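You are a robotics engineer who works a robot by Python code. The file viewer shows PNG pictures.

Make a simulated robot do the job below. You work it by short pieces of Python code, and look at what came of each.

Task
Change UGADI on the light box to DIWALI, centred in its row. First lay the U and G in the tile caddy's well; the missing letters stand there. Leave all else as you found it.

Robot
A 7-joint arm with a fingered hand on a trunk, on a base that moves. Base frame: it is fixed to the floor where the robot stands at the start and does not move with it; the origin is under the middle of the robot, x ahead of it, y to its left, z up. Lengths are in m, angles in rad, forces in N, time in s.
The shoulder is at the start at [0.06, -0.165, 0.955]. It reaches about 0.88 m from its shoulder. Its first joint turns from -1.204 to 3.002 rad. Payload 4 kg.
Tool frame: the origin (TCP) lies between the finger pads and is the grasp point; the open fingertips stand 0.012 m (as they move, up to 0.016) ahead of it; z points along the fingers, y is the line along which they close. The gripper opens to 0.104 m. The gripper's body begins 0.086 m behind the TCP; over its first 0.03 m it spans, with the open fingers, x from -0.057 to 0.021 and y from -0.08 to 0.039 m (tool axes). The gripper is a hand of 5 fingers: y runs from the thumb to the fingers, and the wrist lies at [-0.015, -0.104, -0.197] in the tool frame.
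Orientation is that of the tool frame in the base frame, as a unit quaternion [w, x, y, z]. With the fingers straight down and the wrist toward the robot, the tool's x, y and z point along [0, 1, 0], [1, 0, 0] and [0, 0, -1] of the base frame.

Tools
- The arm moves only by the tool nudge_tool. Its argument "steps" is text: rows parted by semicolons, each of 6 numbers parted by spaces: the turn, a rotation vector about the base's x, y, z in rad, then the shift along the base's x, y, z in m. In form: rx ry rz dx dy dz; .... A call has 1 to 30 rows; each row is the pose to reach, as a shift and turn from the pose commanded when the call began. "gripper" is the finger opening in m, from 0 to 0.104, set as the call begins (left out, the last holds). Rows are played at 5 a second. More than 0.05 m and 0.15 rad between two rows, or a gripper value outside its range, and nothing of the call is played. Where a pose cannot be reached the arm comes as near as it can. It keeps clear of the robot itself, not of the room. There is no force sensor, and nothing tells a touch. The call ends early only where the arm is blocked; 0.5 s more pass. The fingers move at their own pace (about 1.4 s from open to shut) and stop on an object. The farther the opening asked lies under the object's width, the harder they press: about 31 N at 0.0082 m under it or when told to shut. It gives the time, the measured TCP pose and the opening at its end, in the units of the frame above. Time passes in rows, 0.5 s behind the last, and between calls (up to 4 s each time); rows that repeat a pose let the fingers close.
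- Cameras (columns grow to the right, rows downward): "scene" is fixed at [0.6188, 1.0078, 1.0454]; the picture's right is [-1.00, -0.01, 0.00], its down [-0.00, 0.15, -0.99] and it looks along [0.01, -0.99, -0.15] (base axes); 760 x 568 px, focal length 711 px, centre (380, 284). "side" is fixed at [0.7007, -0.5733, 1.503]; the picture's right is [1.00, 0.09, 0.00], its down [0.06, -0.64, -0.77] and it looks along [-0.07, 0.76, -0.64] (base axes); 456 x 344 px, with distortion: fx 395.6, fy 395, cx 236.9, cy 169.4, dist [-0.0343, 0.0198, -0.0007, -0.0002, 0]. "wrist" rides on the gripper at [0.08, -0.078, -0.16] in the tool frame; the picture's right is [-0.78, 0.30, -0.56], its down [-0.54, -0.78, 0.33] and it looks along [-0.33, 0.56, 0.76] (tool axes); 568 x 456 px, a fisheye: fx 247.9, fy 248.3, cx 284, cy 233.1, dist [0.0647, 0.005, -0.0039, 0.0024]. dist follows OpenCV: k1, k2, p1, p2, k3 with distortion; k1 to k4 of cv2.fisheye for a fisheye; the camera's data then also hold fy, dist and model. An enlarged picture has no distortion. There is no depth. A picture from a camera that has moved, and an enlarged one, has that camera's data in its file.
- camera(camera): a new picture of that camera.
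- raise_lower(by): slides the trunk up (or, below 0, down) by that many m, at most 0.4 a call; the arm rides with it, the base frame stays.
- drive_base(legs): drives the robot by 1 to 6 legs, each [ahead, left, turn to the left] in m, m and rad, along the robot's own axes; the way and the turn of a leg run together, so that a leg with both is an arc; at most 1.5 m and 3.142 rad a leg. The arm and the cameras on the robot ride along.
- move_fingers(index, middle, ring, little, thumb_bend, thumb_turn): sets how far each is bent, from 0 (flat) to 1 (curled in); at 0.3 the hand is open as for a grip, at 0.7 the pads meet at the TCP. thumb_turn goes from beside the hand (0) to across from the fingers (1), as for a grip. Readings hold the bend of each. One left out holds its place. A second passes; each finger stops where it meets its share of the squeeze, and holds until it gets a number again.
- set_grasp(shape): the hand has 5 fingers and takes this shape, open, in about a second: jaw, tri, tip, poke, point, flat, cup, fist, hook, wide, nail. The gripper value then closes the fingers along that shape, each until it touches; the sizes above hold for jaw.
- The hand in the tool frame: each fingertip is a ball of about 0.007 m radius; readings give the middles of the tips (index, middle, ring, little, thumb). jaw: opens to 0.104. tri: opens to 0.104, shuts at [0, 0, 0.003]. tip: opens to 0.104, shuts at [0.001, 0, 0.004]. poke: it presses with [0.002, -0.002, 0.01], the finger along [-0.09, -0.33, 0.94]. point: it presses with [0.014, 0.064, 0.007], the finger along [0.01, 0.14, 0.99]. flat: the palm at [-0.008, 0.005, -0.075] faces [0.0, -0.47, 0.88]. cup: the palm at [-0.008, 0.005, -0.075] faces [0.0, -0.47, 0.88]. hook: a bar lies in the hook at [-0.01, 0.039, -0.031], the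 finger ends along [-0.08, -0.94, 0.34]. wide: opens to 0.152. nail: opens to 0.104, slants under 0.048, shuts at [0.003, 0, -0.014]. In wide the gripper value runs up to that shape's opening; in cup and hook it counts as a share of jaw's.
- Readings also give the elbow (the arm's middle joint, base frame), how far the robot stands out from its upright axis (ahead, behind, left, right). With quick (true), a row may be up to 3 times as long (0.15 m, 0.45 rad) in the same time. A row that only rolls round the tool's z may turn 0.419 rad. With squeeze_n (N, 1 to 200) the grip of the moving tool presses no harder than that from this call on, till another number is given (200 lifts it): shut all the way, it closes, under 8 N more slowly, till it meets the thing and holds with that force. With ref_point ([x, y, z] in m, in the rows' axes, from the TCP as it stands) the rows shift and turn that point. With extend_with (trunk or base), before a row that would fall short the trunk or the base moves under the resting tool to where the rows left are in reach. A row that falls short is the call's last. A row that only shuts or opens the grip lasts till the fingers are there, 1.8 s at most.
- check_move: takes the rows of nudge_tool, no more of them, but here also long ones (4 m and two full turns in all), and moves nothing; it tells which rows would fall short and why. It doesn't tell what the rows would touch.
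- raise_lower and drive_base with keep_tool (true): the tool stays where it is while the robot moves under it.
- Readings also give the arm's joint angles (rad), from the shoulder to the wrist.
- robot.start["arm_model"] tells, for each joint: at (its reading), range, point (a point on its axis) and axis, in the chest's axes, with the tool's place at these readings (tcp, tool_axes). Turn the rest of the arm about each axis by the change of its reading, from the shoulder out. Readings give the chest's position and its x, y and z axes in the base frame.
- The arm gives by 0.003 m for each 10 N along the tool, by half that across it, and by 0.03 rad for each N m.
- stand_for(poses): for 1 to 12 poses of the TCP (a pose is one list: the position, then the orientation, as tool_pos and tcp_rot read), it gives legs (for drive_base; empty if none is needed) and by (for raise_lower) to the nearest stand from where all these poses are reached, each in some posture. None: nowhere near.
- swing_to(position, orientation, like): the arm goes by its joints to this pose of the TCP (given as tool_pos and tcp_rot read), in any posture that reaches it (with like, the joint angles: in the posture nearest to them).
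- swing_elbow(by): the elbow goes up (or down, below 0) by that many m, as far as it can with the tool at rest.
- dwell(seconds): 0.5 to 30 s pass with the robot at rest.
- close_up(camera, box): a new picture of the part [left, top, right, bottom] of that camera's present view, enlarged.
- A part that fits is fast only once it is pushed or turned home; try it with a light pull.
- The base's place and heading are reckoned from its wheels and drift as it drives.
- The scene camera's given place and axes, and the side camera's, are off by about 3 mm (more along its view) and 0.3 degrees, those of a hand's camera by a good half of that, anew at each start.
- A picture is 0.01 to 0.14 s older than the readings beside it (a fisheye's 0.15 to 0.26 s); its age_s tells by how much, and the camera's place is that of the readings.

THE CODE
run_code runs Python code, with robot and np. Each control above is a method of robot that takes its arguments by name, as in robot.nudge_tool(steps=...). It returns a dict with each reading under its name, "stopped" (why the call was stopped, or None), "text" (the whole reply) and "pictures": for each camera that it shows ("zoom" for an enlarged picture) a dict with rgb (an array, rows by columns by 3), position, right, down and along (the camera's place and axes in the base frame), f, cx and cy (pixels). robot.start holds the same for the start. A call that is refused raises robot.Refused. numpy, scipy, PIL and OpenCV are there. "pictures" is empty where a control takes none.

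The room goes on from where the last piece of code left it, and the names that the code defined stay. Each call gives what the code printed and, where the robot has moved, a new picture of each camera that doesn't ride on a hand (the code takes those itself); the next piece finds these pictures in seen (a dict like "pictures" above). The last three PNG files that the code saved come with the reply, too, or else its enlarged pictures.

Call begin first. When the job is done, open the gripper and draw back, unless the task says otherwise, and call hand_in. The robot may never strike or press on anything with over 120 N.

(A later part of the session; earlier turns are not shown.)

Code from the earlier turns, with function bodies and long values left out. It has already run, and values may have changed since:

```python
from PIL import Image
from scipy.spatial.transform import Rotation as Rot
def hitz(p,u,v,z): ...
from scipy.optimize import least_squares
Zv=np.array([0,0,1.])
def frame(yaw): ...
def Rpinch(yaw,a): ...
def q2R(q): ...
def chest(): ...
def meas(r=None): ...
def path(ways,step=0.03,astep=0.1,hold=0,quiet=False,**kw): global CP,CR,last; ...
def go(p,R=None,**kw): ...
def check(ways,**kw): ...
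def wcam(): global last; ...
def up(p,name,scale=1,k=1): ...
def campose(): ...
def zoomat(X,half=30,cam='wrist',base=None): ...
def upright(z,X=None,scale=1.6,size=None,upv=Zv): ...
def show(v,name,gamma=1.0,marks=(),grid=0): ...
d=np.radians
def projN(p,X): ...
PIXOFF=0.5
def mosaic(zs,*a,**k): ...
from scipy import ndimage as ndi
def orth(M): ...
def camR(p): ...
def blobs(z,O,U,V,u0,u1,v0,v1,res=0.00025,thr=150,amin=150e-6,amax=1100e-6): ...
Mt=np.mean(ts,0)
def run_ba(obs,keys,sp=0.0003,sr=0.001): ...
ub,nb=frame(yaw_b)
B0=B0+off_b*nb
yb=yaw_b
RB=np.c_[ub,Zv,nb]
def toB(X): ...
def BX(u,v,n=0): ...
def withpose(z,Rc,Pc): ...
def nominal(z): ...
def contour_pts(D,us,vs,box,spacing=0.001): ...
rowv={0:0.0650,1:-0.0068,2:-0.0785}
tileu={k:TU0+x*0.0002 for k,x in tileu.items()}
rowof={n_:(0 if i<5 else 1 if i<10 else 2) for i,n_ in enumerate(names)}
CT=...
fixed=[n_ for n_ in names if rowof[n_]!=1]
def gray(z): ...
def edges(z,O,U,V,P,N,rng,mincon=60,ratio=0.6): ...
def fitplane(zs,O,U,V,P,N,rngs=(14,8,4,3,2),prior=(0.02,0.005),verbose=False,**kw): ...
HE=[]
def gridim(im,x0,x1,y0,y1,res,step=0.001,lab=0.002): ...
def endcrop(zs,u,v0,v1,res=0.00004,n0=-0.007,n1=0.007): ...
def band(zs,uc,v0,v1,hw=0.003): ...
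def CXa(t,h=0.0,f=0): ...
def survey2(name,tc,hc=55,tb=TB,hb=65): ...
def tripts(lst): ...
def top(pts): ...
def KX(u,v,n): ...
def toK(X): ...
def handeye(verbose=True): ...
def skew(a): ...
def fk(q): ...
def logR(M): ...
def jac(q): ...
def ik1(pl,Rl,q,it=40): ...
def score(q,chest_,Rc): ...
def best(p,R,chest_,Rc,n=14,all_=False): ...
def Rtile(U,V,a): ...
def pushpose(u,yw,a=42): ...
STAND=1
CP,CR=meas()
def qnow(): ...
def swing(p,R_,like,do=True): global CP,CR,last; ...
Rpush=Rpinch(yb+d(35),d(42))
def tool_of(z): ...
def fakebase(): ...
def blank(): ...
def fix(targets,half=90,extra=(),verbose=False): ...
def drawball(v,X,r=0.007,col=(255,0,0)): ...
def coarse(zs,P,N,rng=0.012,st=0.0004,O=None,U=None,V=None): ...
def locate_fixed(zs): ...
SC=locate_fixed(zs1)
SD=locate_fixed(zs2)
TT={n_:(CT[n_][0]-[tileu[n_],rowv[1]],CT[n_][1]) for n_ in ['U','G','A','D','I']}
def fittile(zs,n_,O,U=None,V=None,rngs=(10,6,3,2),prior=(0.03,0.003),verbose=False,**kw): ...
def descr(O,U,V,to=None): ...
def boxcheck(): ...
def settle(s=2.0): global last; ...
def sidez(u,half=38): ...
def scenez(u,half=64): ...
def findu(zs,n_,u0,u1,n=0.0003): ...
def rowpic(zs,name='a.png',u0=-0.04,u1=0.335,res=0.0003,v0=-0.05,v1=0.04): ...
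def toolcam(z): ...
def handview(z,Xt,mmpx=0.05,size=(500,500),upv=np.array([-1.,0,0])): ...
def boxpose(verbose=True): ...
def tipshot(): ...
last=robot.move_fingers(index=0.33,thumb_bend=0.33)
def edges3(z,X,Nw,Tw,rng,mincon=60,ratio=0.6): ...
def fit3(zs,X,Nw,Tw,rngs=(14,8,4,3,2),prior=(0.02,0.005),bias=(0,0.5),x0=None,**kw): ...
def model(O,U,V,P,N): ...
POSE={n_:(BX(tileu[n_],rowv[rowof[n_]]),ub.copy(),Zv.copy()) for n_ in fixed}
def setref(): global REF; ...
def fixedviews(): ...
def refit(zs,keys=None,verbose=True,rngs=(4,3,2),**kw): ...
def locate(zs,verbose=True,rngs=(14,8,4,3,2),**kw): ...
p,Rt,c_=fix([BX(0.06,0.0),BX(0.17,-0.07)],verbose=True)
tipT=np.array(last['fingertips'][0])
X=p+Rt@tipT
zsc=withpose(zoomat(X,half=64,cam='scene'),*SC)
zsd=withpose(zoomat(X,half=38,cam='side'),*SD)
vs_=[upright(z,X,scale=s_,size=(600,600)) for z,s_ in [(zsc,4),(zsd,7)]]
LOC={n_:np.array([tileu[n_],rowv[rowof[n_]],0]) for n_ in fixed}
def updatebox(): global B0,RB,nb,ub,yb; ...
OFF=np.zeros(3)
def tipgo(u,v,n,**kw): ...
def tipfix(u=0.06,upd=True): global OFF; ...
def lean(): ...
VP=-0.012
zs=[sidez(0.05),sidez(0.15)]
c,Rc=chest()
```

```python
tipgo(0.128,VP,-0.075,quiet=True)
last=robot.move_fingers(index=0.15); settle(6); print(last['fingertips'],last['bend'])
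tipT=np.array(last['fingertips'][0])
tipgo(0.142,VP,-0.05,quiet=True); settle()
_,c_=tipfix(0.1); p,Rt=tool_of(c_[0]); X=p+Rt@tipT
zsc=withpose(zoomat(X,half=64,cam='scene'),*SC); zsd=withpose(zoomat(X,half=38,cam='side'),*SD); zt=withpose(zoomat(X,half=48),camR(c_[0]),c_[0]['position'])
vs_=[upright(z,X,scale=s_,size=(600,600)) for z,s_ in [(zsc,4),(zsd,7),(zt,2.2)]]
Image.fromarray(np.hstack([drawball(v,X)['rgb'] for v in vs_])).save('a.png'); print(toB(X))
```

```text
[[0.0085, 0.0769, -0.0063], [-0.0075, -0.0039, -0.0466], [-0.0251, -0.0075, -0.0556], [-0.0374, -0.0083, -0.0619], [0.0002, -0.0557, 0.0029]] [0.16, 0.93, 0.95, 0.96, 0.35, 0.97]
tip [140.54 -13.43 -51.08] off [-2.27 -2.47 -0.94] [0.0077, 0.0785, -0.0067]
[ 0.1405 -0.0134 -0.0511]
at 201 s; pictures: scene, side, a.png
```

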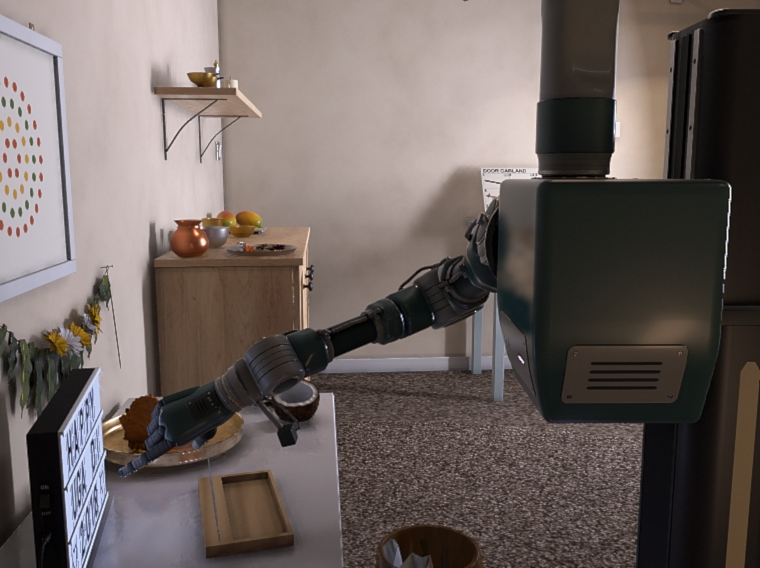

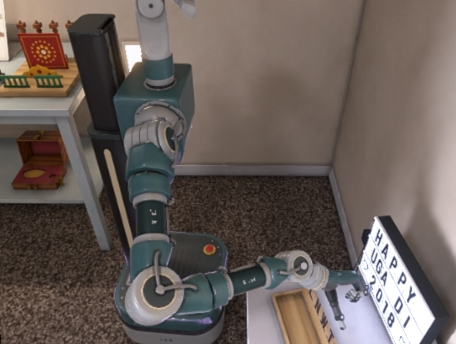

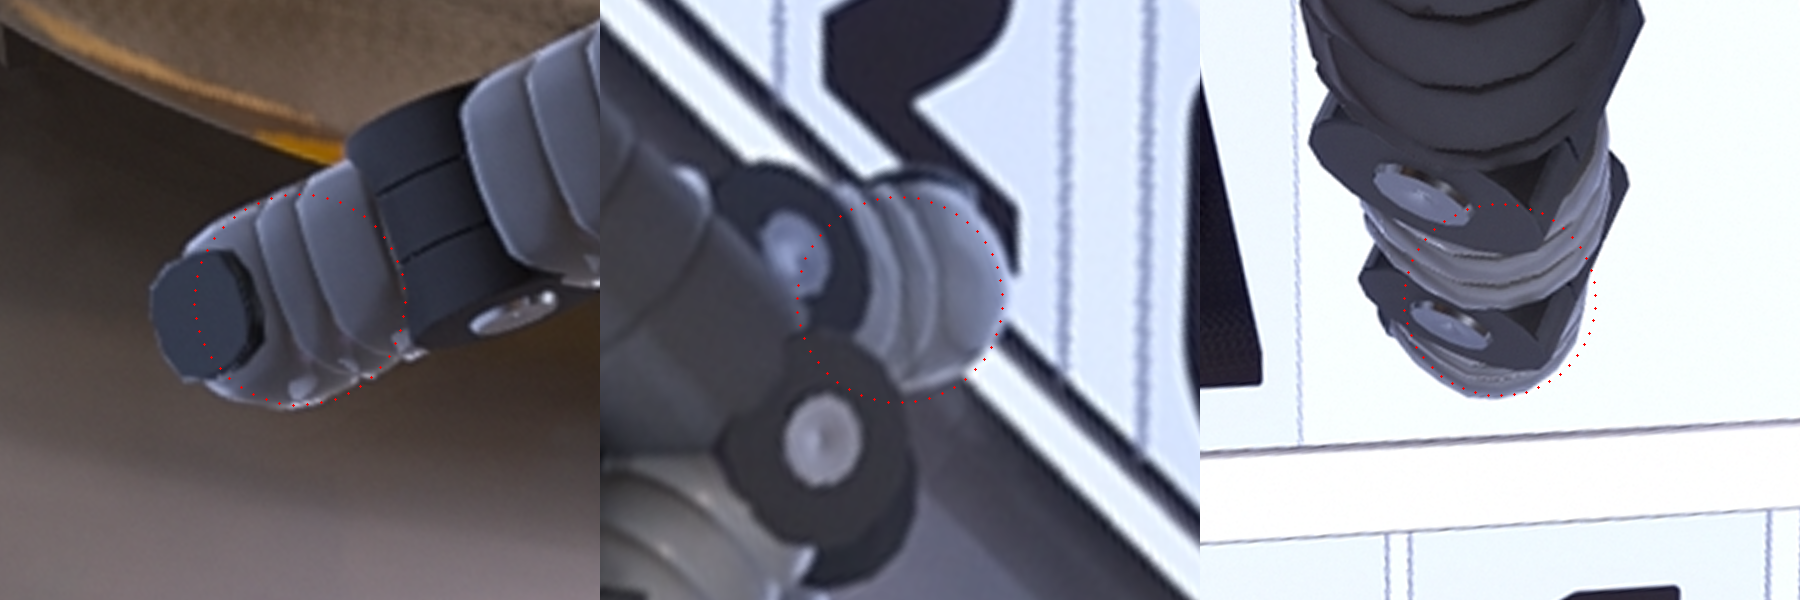

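```python
settle(5)
tipgo(0.143,VP,-0.013,step=0.005,quiet=True); settle(); tipfix(0.14)
tipgo(0.143,VP,-0.0090,step=0.001,quiet=True); settle(); tipfix(0.14,upd=False); print('top moved',lean())
tipgo(0.115,VP,-0.0088,step=0.003,quiet=True); settle(); tipfix(0.12,upd=False); print('top moved',lean())
zs=[sidez(0.05),sidez(0.15)]; rowpic(zs,u1=0.2,res=0.0002); print(findu(zs,'U',-0.01,0.07))
```

```text
tip [144.73 -10.92 -12.12] off [-0.54 -1.38 -0.07] [0.0077, 0.0785, -0.0067]
tip [142.82 -15.26 -13.65] off [-0.54 -1.38 -0.07] [0.0096, 0.0887, -0.0166]
top moved 20.41
tip [114.51 -14.86 -14.98] off [-0.54 -1.38 -0.07] [0.0095, 0.096, -0.024]
top moved 1.87
(np.float64(0.04219999999999998), np.float64(70.1683709905011))
at 219 s; pictures: scene, side, a.png
```

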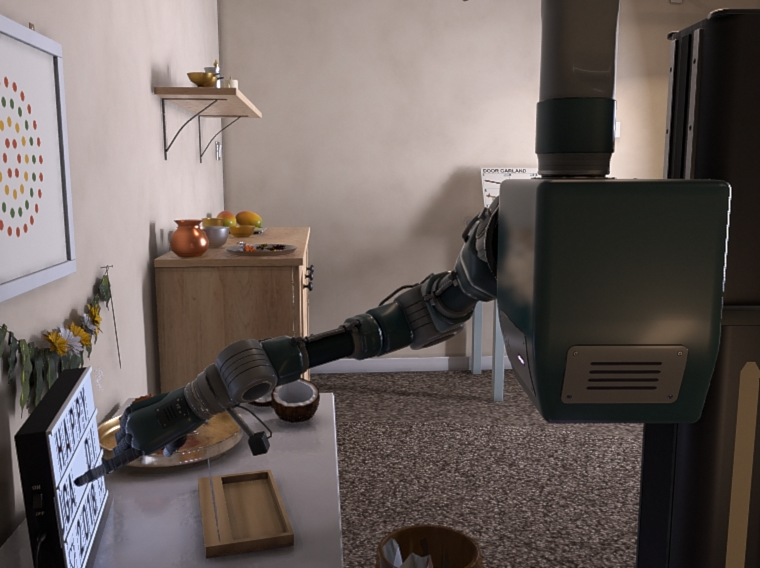

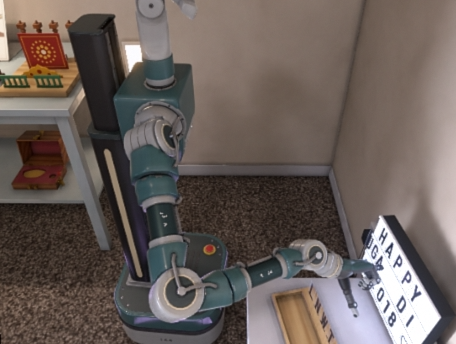

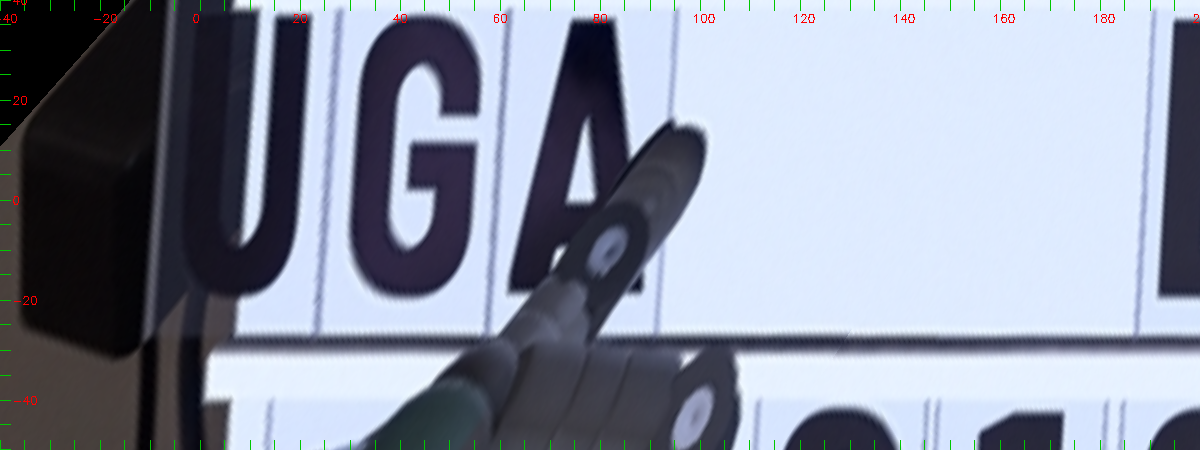

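```python
go(CP+0.004*ub-0.014*nb,step=0.0005)
print(last['fingertips'][0],last['bend'])
go(CP+0.004*ub-0.016*nb,step=0.001); settle()
print(last['fingertips'][0],last['bend'])
zs=[sidez(0.03),sidez(0.15)]; rowpic(zs,u1=0.2,res=0.0002)
Image.fromarray(scenez(0.05,half=90)['rgb']).save('b.png')
```

```text
at [ 0.972  -0.0059  0.6155] err mm [-0.5 -1.5 -1. ] rot [-0.002  0.001  0.   ] gap 0.1565 q [0.471, 1.096, -0.824, 1.836, 0.274, -0.646, -0.072] chest z 0.9637
[0.0103, 0.1091, -0.0448] [0.0, 0.93, 0.95, 0.96, 0.35, 0.97]
at [ 0.957  -0.0116  0.6158] err mm [-0.8  0.4 -0.7] rot [0.001 0.004 0.   ] gap 0.1565 q [0.424, 1.14, -0.805, 1.878, 0.25, -0.635, -0.031] chest z 0.9637
[0.0103, 0.1091, -0.0448] [0.0, 0.93, 0.95, 0.96, 0.35, 0.97]
at 230 s; pictures: scene, side, a.png, b.png
```

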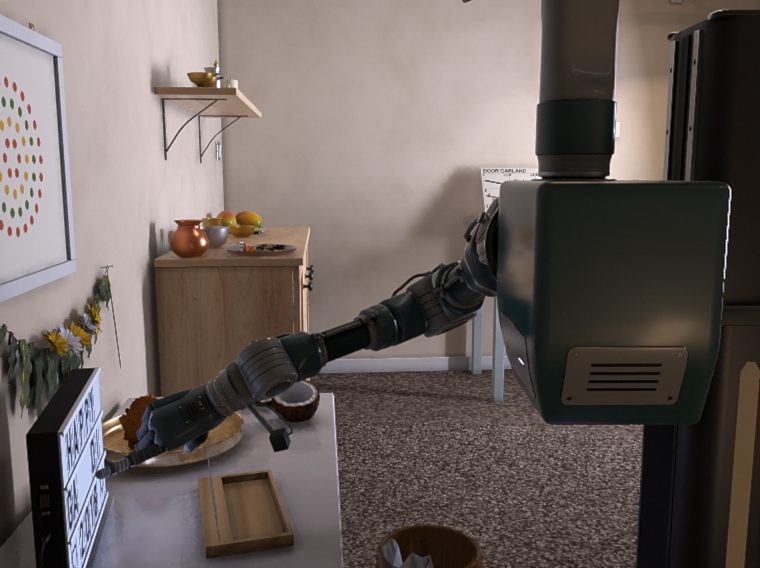

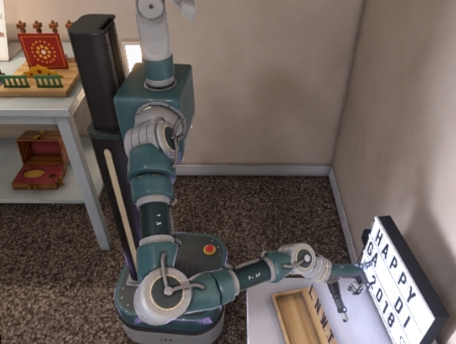

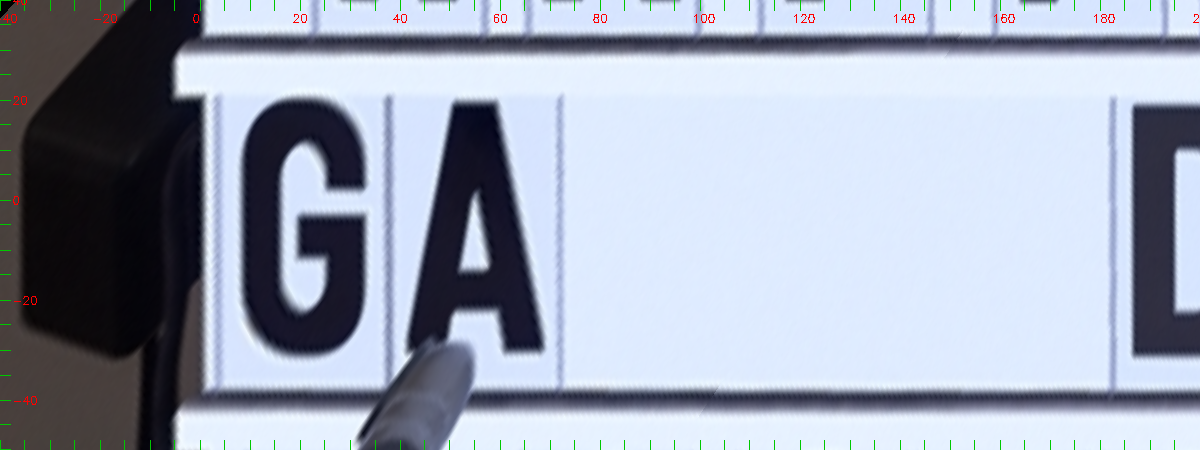

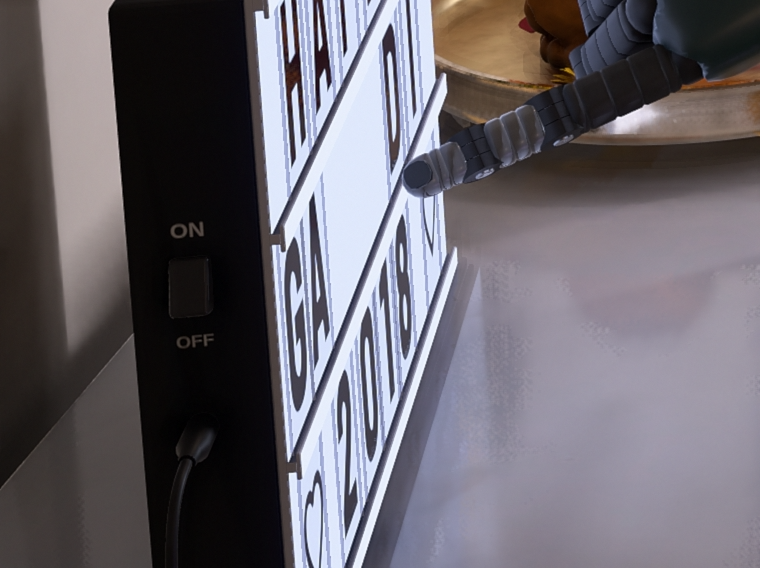

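```python
go(CP-0.04*nb+0.08*Zv,quiet=True)
last=robot.set_grasp(shape='tip'); settle(1); print(last['fingertips'][0],last['bend'])
Rv=Rpinch(yb+d(20),d(60))
print(check([([0.90,0.27,0.74],Rv)]))
go([0.90,0.27,0.74],Rv); settle()
b=wcam(); up(b,'a.png',1.6)
z=zoomat([1.0,0.27,0.0],half=70,base=b); show(upright(z),'b.png',0.6)
```

```text
[-0.0004, 0.058, 0.002] [0.31, 0.93, 0.95, 0.96, 0.3, 0.97]
every row is in reach
fingertips at the last pose, as now bent (base frame): [[0.949, 0.301, 0.738], [0.888, 0.281, 0.785], [0.89, 0.271, 0.801], [0.894, 0.265, 0.812], [0.85, 0.236, 0.738]]
at [0.8993 0.2682 0.7377] err mm [-0.7 -1.8 -2.3] rot [-0.005  0.004 -0.001] gap 0.0968 q [0.836, 0.424, -0.922, 2.128, 0.278, -1.799, 0.262] chest z 0.9638
at 239 s; pictures: scene, side, a.png, b.png
```

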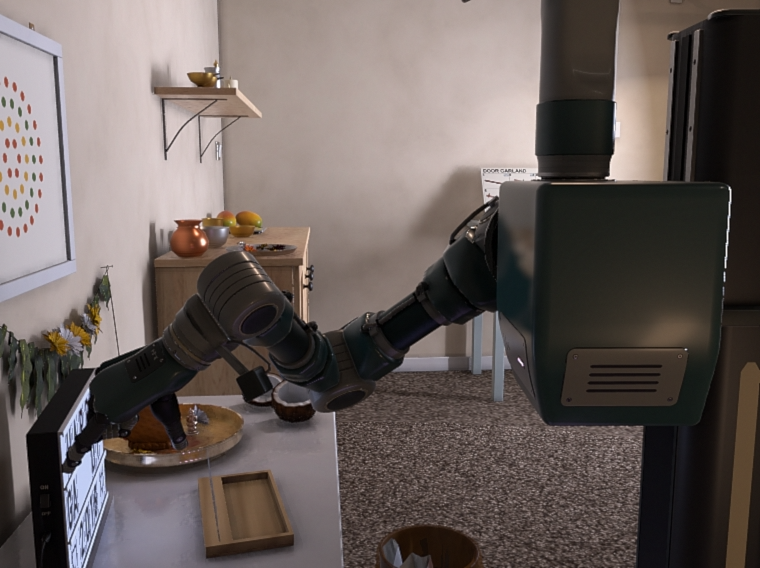

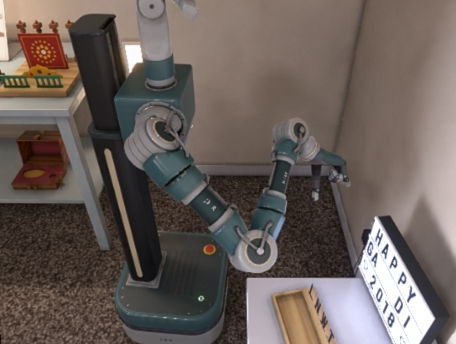

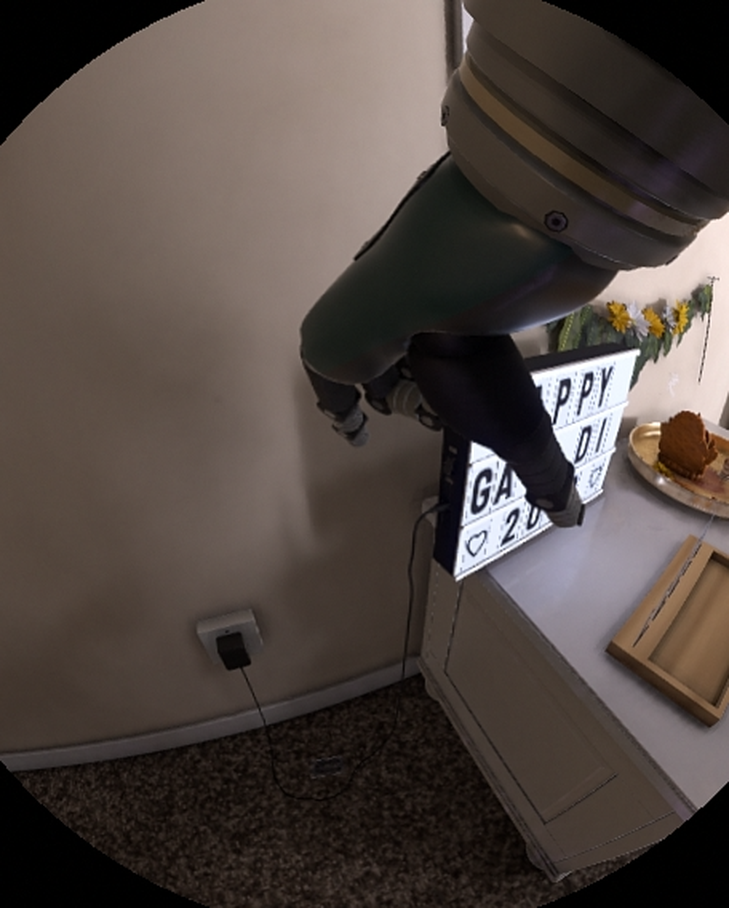

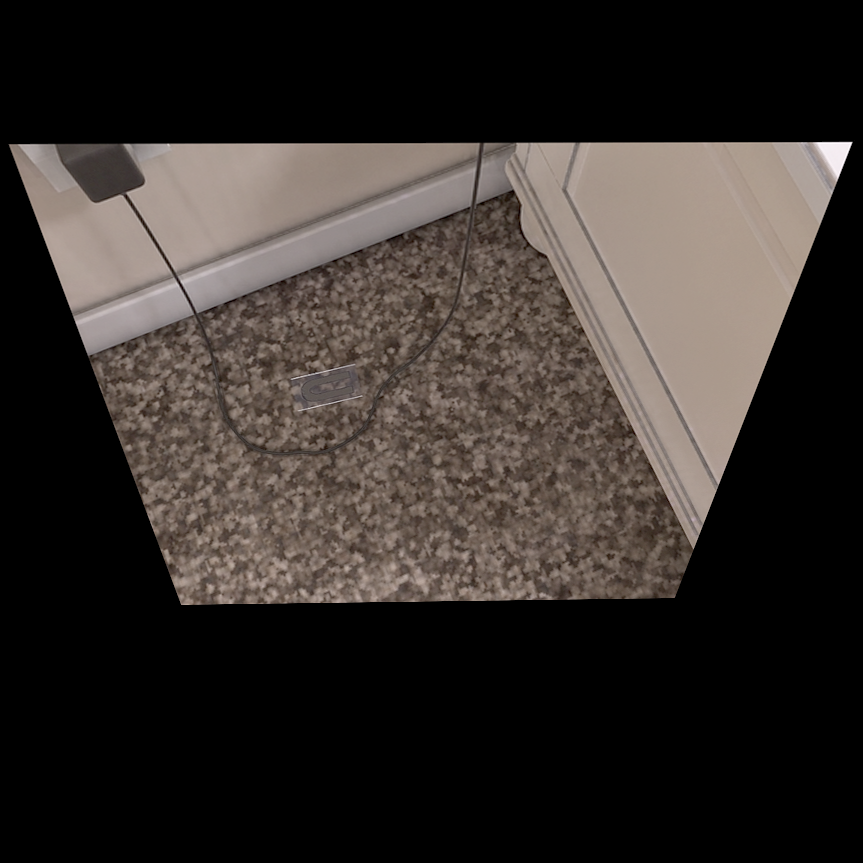

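```python
v=upright(z)
for nm,uv in [('c1',(290,379)),('c2',(355,365)),('c3',(363,396)),('c4',(298,411)),('skirt',(92,355)),('skirt',(508,192)),('cable',(225,425)),('cable',(290,453)),('cable',(360,435)),('cable',(385,385)),('cable',(455,310)),('foot',(540,255))]:
    print(nm,hitz(v,*uv,0.001))
zs=fixedviews()
Rm,t,info=fit3(zs,*REF,prior=(0.02,0.005),rngs=(14,8,4,3,2),mincon=40,ratio=0.75); print(info['x']*1e3,info['n'],info['of'],info['rms'])
for n_ in POSE: O,U,V=POSE[n_]; POSE[n_]=(Rm@O+t,Rm@U,Rm@V)
refit(zs); updatebox()
```

```text
c1 [1.0426 0.4026 0.001 ]
c2 [1.0361 0.336  0.001 ]
c3 [1.0024 0.338  0.001 ]
c4 [1.008  0.4044 0.001 ]
skirt [1.1306 0.5865 0.001 ]
skirt [1.1695 0.124  0.001 ]
cable [1.017  0.4774 0.001 ]
cable [0.9692 0.4239 0.001 ]
cable [0.9648 0.3528 0.001 ]
cable [1.0064 0.3136 0.001 ]
cable [1.0604 0.2207 0.001 ]
foot [1.0904 0.1166 0.001 ]
[  -0.1477   -0.2198   -0.7238    0.4834    0.1743   -0.02   -175.5727] 5006 5042 0.19802456057672077
H c [39.12 64.98  0.46] roll 0.06 yaw 0.01 lean 0.04 was u 39.20 335 0.09
A1 c [81.71 64.93  0.49] roll 0.06 yaw -0.01 lean 0.02 was u 81.80 353 0.1
P1 c [128.32  64.95   0.43] roll 0.03 yaw 0.05 lean -0.01 was u 128.40 575 0.1
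P2 c [175.46  64.98   0.37] roll 0.01 yaw 0.11 lean 0.01 was u 175.50 480 0.11
Y c [216.9   64.68   0.57] roll -0.14 yaw -0.03 lean -0.06 was u 217.10 391 0.09
h1 c [ 25.04 -78.57   0.61] roll 0.04 yaw -0.05 lean 0.03 was u 25.10 472 0.13
2 c [ 80.13 -78.56   0.64] roll -0.08 yaw 0.02 lean -0.02 was u 80.20 524 0.12
0 c [123.54 -78.51   0.6 ] roll -0.02 yaw 0.08 lean -0.00 was u 123.60 842 0.1
1 c [159.77 -78.54   0.52] roll -0.01 yaw 0.08 lean 0.01 was u 159.80 427 0.08
8 c [197.18 -78.54   0.46] roll -0.01 yaw 0.13 lean 0.00 was u 197.20 448 0.13
h2 c [261.3  -78.56   0.4 ] roll -0.01 yaw 0.11 lean 0.00 was u 261.30 165 0.1
box origin [1011.    181.66  625.  ] yaw 13.317 resid 0.15
at 241 s; pictures: 389_zoom.png, 390_zoom.png, 391_zoom.png
```

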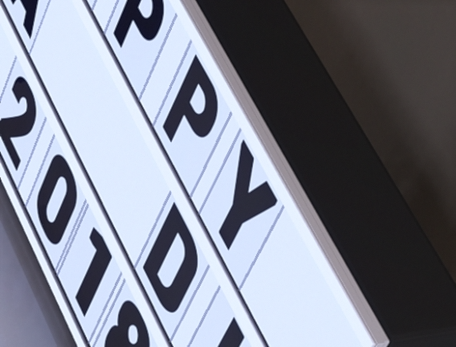

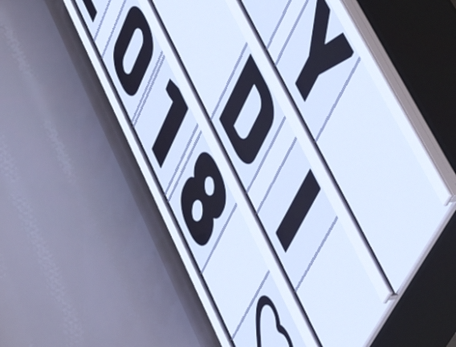

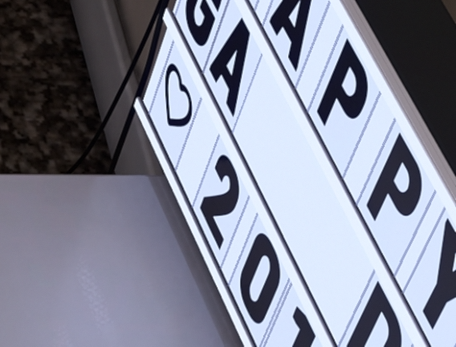

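```python
UF=np.array([1.0223,0.3703,0.0]); Rdown=Rpinch(d(-5),d(90))
for bx,by,h in [(0.42,0.64,0.55),(0.45,0.60,0.6),(0.48,0.62,0.62),(0.45,0.60,0.52)]:
    c=np.array([bx,by,h]); print(c)
    for z_ in [0.014,0.15]:
        for s_,q in best(UF+[0,0,z_],Rdown,c,np.eye(3),n=16,all_=True)[:2]: print('   ',z_,round(s_,2),q.round(2),(fk(q)[2][3]+c).round(2))
```

```text
[0.42 0.64 0.55]
    0.014 0.72 [ 0.38  0.51 -0.46  1.21  0.39 -0.8   0.39] [0.61 0.32 0.28]
    0.014 0.72 [ 0.38  0.52 -0.47  1.21  0.39 -0.8   0.4 ] [0.61 0.31 0.28]
    0.15 0.92 [ 0.51  0.76 -0.59  1.57  0.55 -1.08  0.58] [0.62 0.25 0.34]
    0.15 0.91 [ 0.49  0.74 -0.55  1.57  0.54 -1.1   0.55] [0.62 0.25 0.33]
[0.45 0.6  0.6 ]
    0.014 0.66 [ 0.28  0.4  -0.41  1.2   0.22 -0.73  0.44] [0.61 0.31 0.3 ]
    0.014 0.65 [ 0.29  0.43 -0.47  1.2   0.23 -0.73  0.49] [0.62 0.3  0.31]
    0.15 0.9 [ 0.38  0.67 -0.57  1.62  0.39 -1.06  0.65] [0.62 0.23 0.35]
    0.15 0.9 [ 0.37  0.67 -0.57  1.62  0.38 -1.06  0.65] [0.62 0.23 0.35]
[0.48 0.62 0.62]
    0.014 0.62 [ 0.18  0.39 -0.31  1.22  0.23 -0.68  0.35] [0.61 0.33 0.31]
    0.014 0.6 [ 0.2   0.45 -0.41  1.22  0.24 -0.67  0.45] [0.62 0.32 0.32]
    0.15 0.85 [ 0.3   0.77 -0.6   1.66  0.39 -0.98  0.72] [0.63 0.23 0.38]
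    0.15 0.85 [ 0.28  0.74 -0.56  1.66  0.38 -0.99  0.68] [0.63 0.23 0.38]
[0.45 0.6  0.52]
    0.014 0.85 [ 0.3   0.55 -0.48  1.47  0.3  -0.95  0.55] [0.61 0.27 0.24]
    0.014 0.85 [ 0.3   0.55 -0.49  1.47  0.3  -0.94  0.55] [0.61 0.26 0.24]
    0.15 0.49 [ 0.31  0.09  0.14  1.77  0.07 -1.45 -0.04] [0.63 0.4  0.2 ]
    0.15 0.25 [ 0.37 -0.15  0.35  1.77 -0.09 -1.45 -0.3 ] [0.65 0.48 0.21]
at 241 s; pictures: none, as the robot has not moved
```

```python
print(check([([0.88,0.12,0.84],Rdown)]).split('\n')[0])
path([([0.88,0.22,0.84],None),([0.88,0.12,0.84],Rdown)])
last=robot.drive_base(legs=[[0,0.37,0],[0.06,0,0]]); STAND=2; print(last['stopped'],last['robot x, y, heading'],last['tool_pos'])
last=robot.raise_lower(by=-0.36); print(last['text']); CP,CR=meas()
```

```text
every row is in reach
at [0.879  0.1189 0.8388] err mm [-1.  -1.1 -1.2] rot [0.    0.003 0.001] gap 0.0968 q [1.038, 0.916, -0.663, 2.183, 0.944, -1.819, 0.955] chest z 0.9648
None [0.4388, 0.6849, -0.006] [0.9361, 0.4951, 0.8394]
t: 254.7
tool_pos: [0.9367, 0.4962, 0.4801]
tcp_rot: [0.0, 0.739, 0.673, -0.001]
finger_gap: 0.0968
shape: tip
bend: [0.31, 0.93, 0.95, 0.96, 0.3, 0.97]
fingertips: [[-0.0004, 0.058, 0.002], [-0.0075, -0.0039, -0.0466], [-0.0251, -0.0075, -0.0556], [-0.0374, -0.0083, -0.0619], [-0.0002, -0.0598, 0.0016]]
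joint angles: [1.044, 0.916, -0.665, 2.18, 0.946, -1.819, 0.951]
elbow: [0.6916, 0.2557, 0.5058]
trunk travel left (down, up): [-0.1, 0.81]
robot x, y, heading: [0.4391, 0.685, -0.006]
stands out: [0.566, 0.24, 0.24, 0.508]
chest position: [0.4399, 0.6842, 0.6045]
chest axes: [[1.0, -0.0035, -0.0022], [0.0035, 1.0, 0.0028], [0.0022, -0.0028, 1.0]]
at 255 s; pictures: scene, side
```

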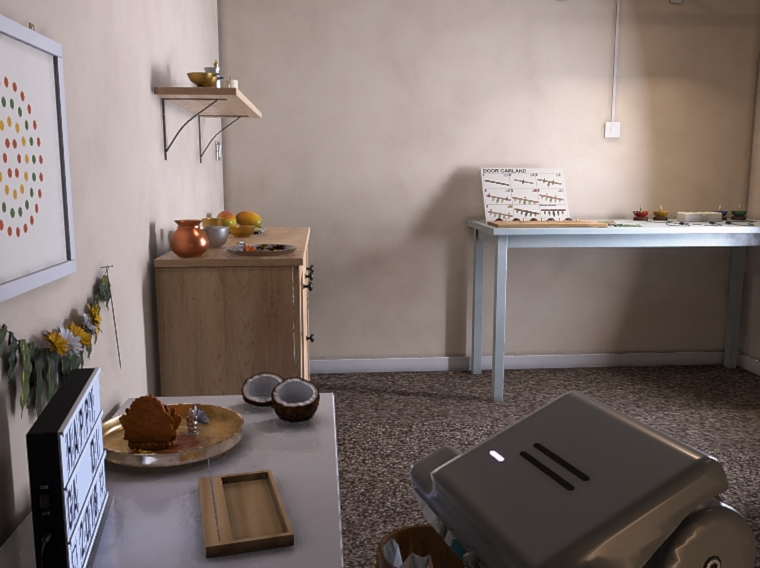

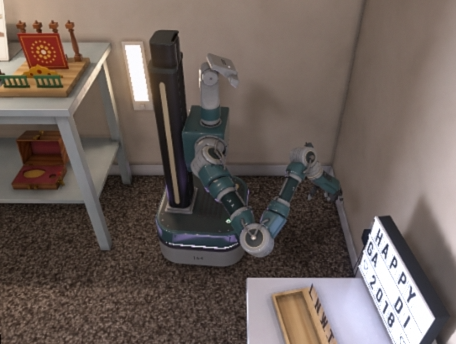

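```python
go([0.93,0.50,0.33],Rdown); print(last['elbow'])
go([0.94,0.46,0.18],Rdown); print(last['elbow'])
last=robot.set_grasp(shape='nail')
go([0.99,0.39,0.10],Rdown,gripper=0.045,hold=4); settle(3); print(last['elbow'],last['fingertips'],last['bend'],last['finger_gap'])
b=wcam(); up(b,'a.png',1.6)
def nomz(z): return withpose(z,*nominal(z))
zf1=nomz(zoomat(UF,half=55,base=b))
uf,nf=frame(d(-5))
Image.fromarray(gridim((255*(mosaic([zf1],UF+0.0005*Zv,uf,nf,-0.06,0.06,-0.05,0.05,res=0.00015)/255.)**0.6).astype(np.uint8),-0.06,0.06,-0.05,0.05,0.00015,0.005,0.01)).save('b.png')
```

```text
at [0.9297 0.4994 0.3306] err mm [-0.3 -0.6  0.6] rot [-0.001  0.004  0.002] gap 0.0968 q [0.681, 0.979, -0.782, 2.201, 0.639, -1.491, 1.014] chest z 0.6046
[0.6324, 0.2472, 0.4542]
at [0.9383 0.4598 0.1818] err mm [-1.7 -0.2  1.8] rot [-0.001  0.001  0.002] gap 0.0968 q [0.436, 0.983, -0.871, 1.932, 0.408, -1.073, 1.016] chest z 0.6045
[0.594, 0.2457, 0.4296]
at [0.9884 0.3891 0.1007] err mm [-1.6 -0.9  0.7] rot [-0.001  0.001  0.002] gap 0.0435 q [0.475, 0.911, -0.92, 1.508, 0.489, -0.749, 0.838] chest z 0.6047
[0.6096, 0.261, 0.4119] [[0.0009, 0.0298, -0.0136], [-0.0075, -0.0039, -0.0466], [-0.0251, -0.0075, -0.0556], [-0.0359, -0.0085, -0.062], [0.0015, -0.0298, -0.0139]] [0.62, 0.93, 0.95, 0.96, 0.4, 1.0] 0.0437
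at 266 s; pictures: scene, side, a.png, b.png
```

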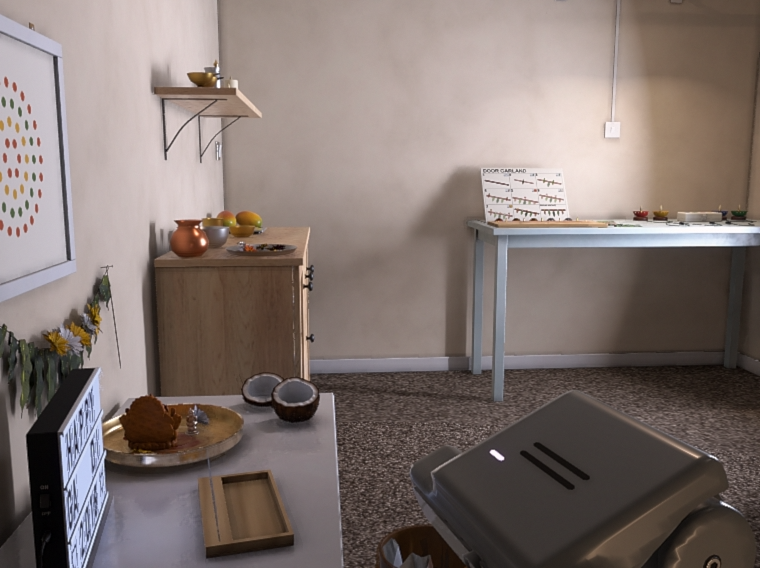

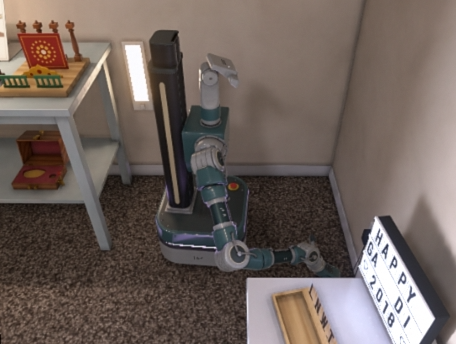

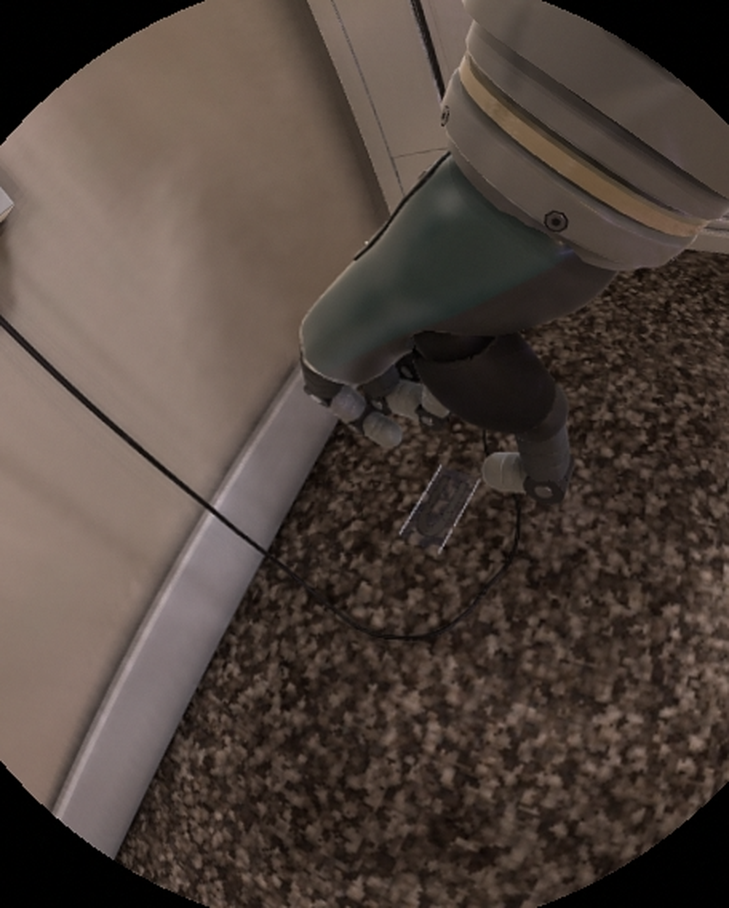

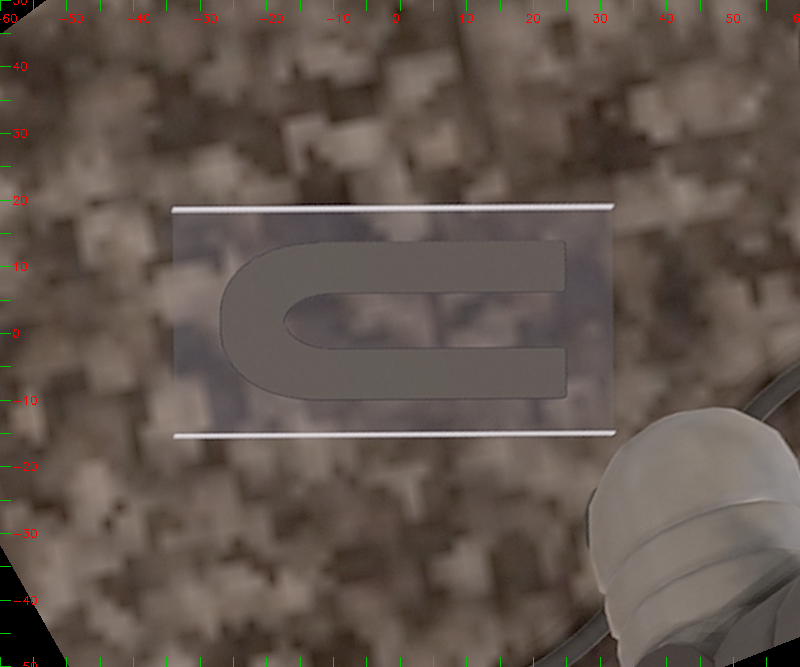

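```python
UF=UF-0.001*uf+0.0018*nf; yf=d(-4.6); uf,nf=frame(yf); Rdown=Rpinch(yf,d(90))
def midtips(): f_=np.array(last['fingertips']); return (f_[0]+f_[4])/2
mt=midtips(); print(mt)
path([(UF-Rdown@[mt[0],mt[1],0]+0.05*Zv,Rdown),(UF-Rdown@[mt[0],mt[1],0]+0.006*Zv,Rdown,0.01)]); settle()
def floorpic(name='a.png'):
    z=nomz(zoomat(UF,half=60,base=fakebase()))
    im=gridim((255*(mosaic([z],UF+0.0005*Zv,uf,nf,-0.05,0.05,-0.05,0.05,res=0.00015)/255.)**0.6).astype(np.uint8),-0.05,0.05,-0.05,0.05,0.00015,0.005,0.01)
    v=upright(z,UF,scale=1.4,size=(im.shape[0],im.shape[0])); p,Rt=tool_of(z)
    for i in (0,4): drawball(v,p+Rt@np.array(last['fingertips'][i]))
    Image.fromarray(np.hstack([im,(255*(v['rgb']/255.)**0.6).astype(np.uint8)])).save(name)
    print('tips',[((p+Rt@np.array(last['fingertips'][i])-UF)@np.c_[uf,nf,Zv]*1e3).round(1) for i in (0,4)],last['finger_gap'],last['bend'])
floorpic()
```

```text
[ 0.0012  0.     -0.0137]
at [1.025  0.37   0.0045] err mm [ 0.9  0.1 -1.5] rot [-0.001  0.004 -0.005] gap 0.0437 q [0.548, 0.672, -0.983, 0.977, 0.579, -0.461, 0.623] chest z 0.6047
tips [array([ 1.9, 30.6, 19.5]), array([  1.2, -29. ,  20.1])] 0.0437 [0.62, 0.93, 0.95, 0.96, 0.4, 1.0]
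at 270 s; pictures: scene, side, a.png
```

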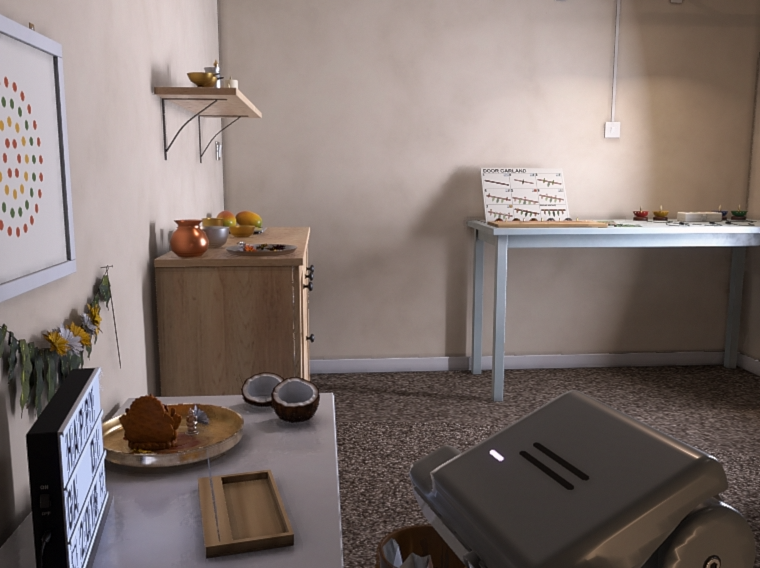

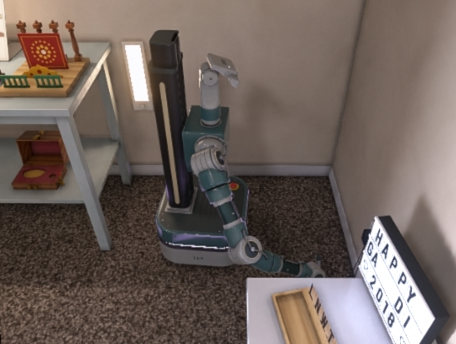

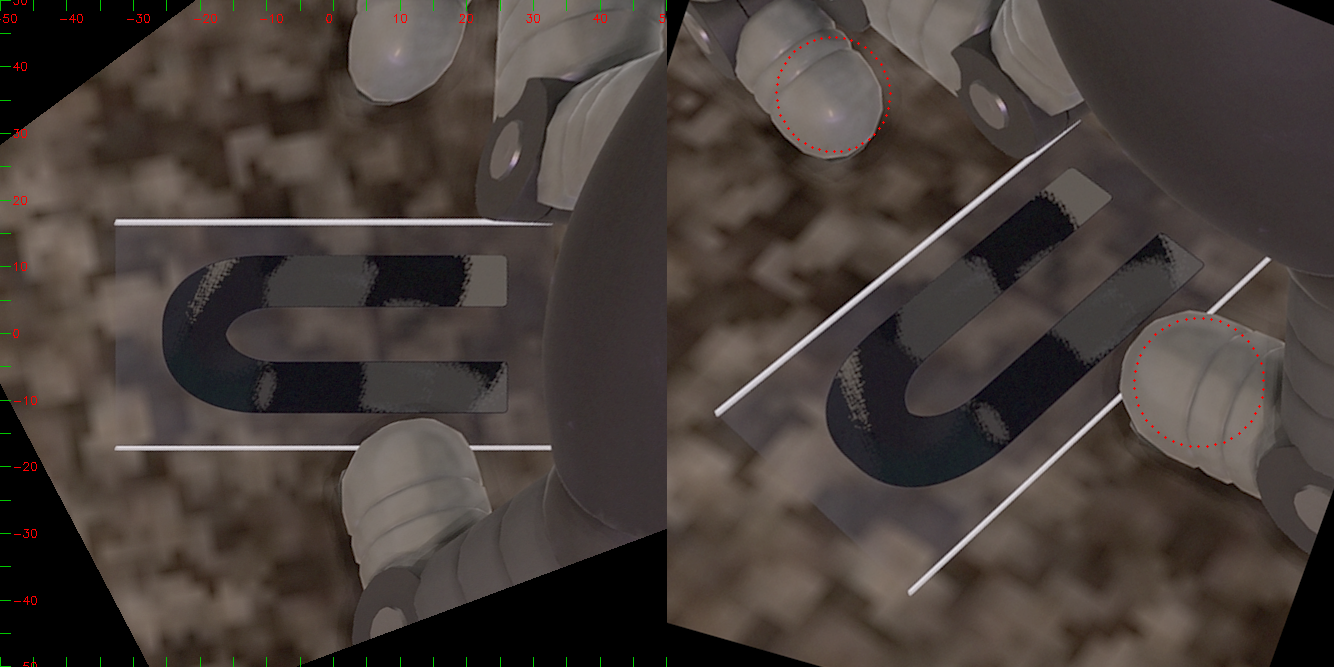

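```python
go(CP-0.001*uf-0.001*nf-0.0125*Zv,step=0.003); print(last['fingertips'][0],last['fingertips'][4],last['finger_gap'])
go(CP,gripper=0.0,squeeze_n=5,hold=6); print(last['fingertips'][0],last['fingertips'][4],last['finger_gap'],last['bend'])
floorpic('a.png')
go(CP+0.04*Zv,step=0.008); settle(1); floorpic('b.png')
```

```text
at [ 1.0238  0.3695 -0.0061] err mm [ 0.6 -1.5  0.4] rot [-0.003  0.    -0.003] gap 0.0437 q [0.545, 0.648, -0.984, 0.929, 0.578, -0.428, 0.613] chest z 0.6047
[0.0009, 0.0298, -0.0136] [0.0015, -0.0298, -0.0139] 0.0437
at [ 1.0232  0.3685 -0.0064] err mm [ 0.  -2.5  0.1] rot [-0.003  0.003 -0.003] gap 0.024 q [0.545, 0.648, -0.984, 0.925, 0.579, -0.426, 0.611] chest z 0.6047
[0.0035, 0.0163, -0.0149] [0.0024, -0.0202, -0.0163] 0.024 [0.73, 0.99, 1.0, 1.0, 0.5, 1.0]
tips [array([-1.3, 16.1,  8.2]), array([ -0.3, -20.4,   9.8])] 0.024 [0.73, 0.99, 1.0, 1.0, 0.5, 1.0]
at [1.0232 0.3696 0.0319] err mm [ 0.  -1.4 -1.6] rot [-0.003  0.003 -0.003] gap 0.0 q [0.546, 0.742, -0.983, 1.112, 0.56, -0.536, 0.682] chest z 0.6042
tips [array([-5. ,  2.3, 46. ]), array([-2.3, -8.9, 47.6])] 0.0 [0.76, 0.98, 1.0, 1.0, 0.5, 1.0]
at 277 s; pictures: scene, side, a.png, b.png
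```

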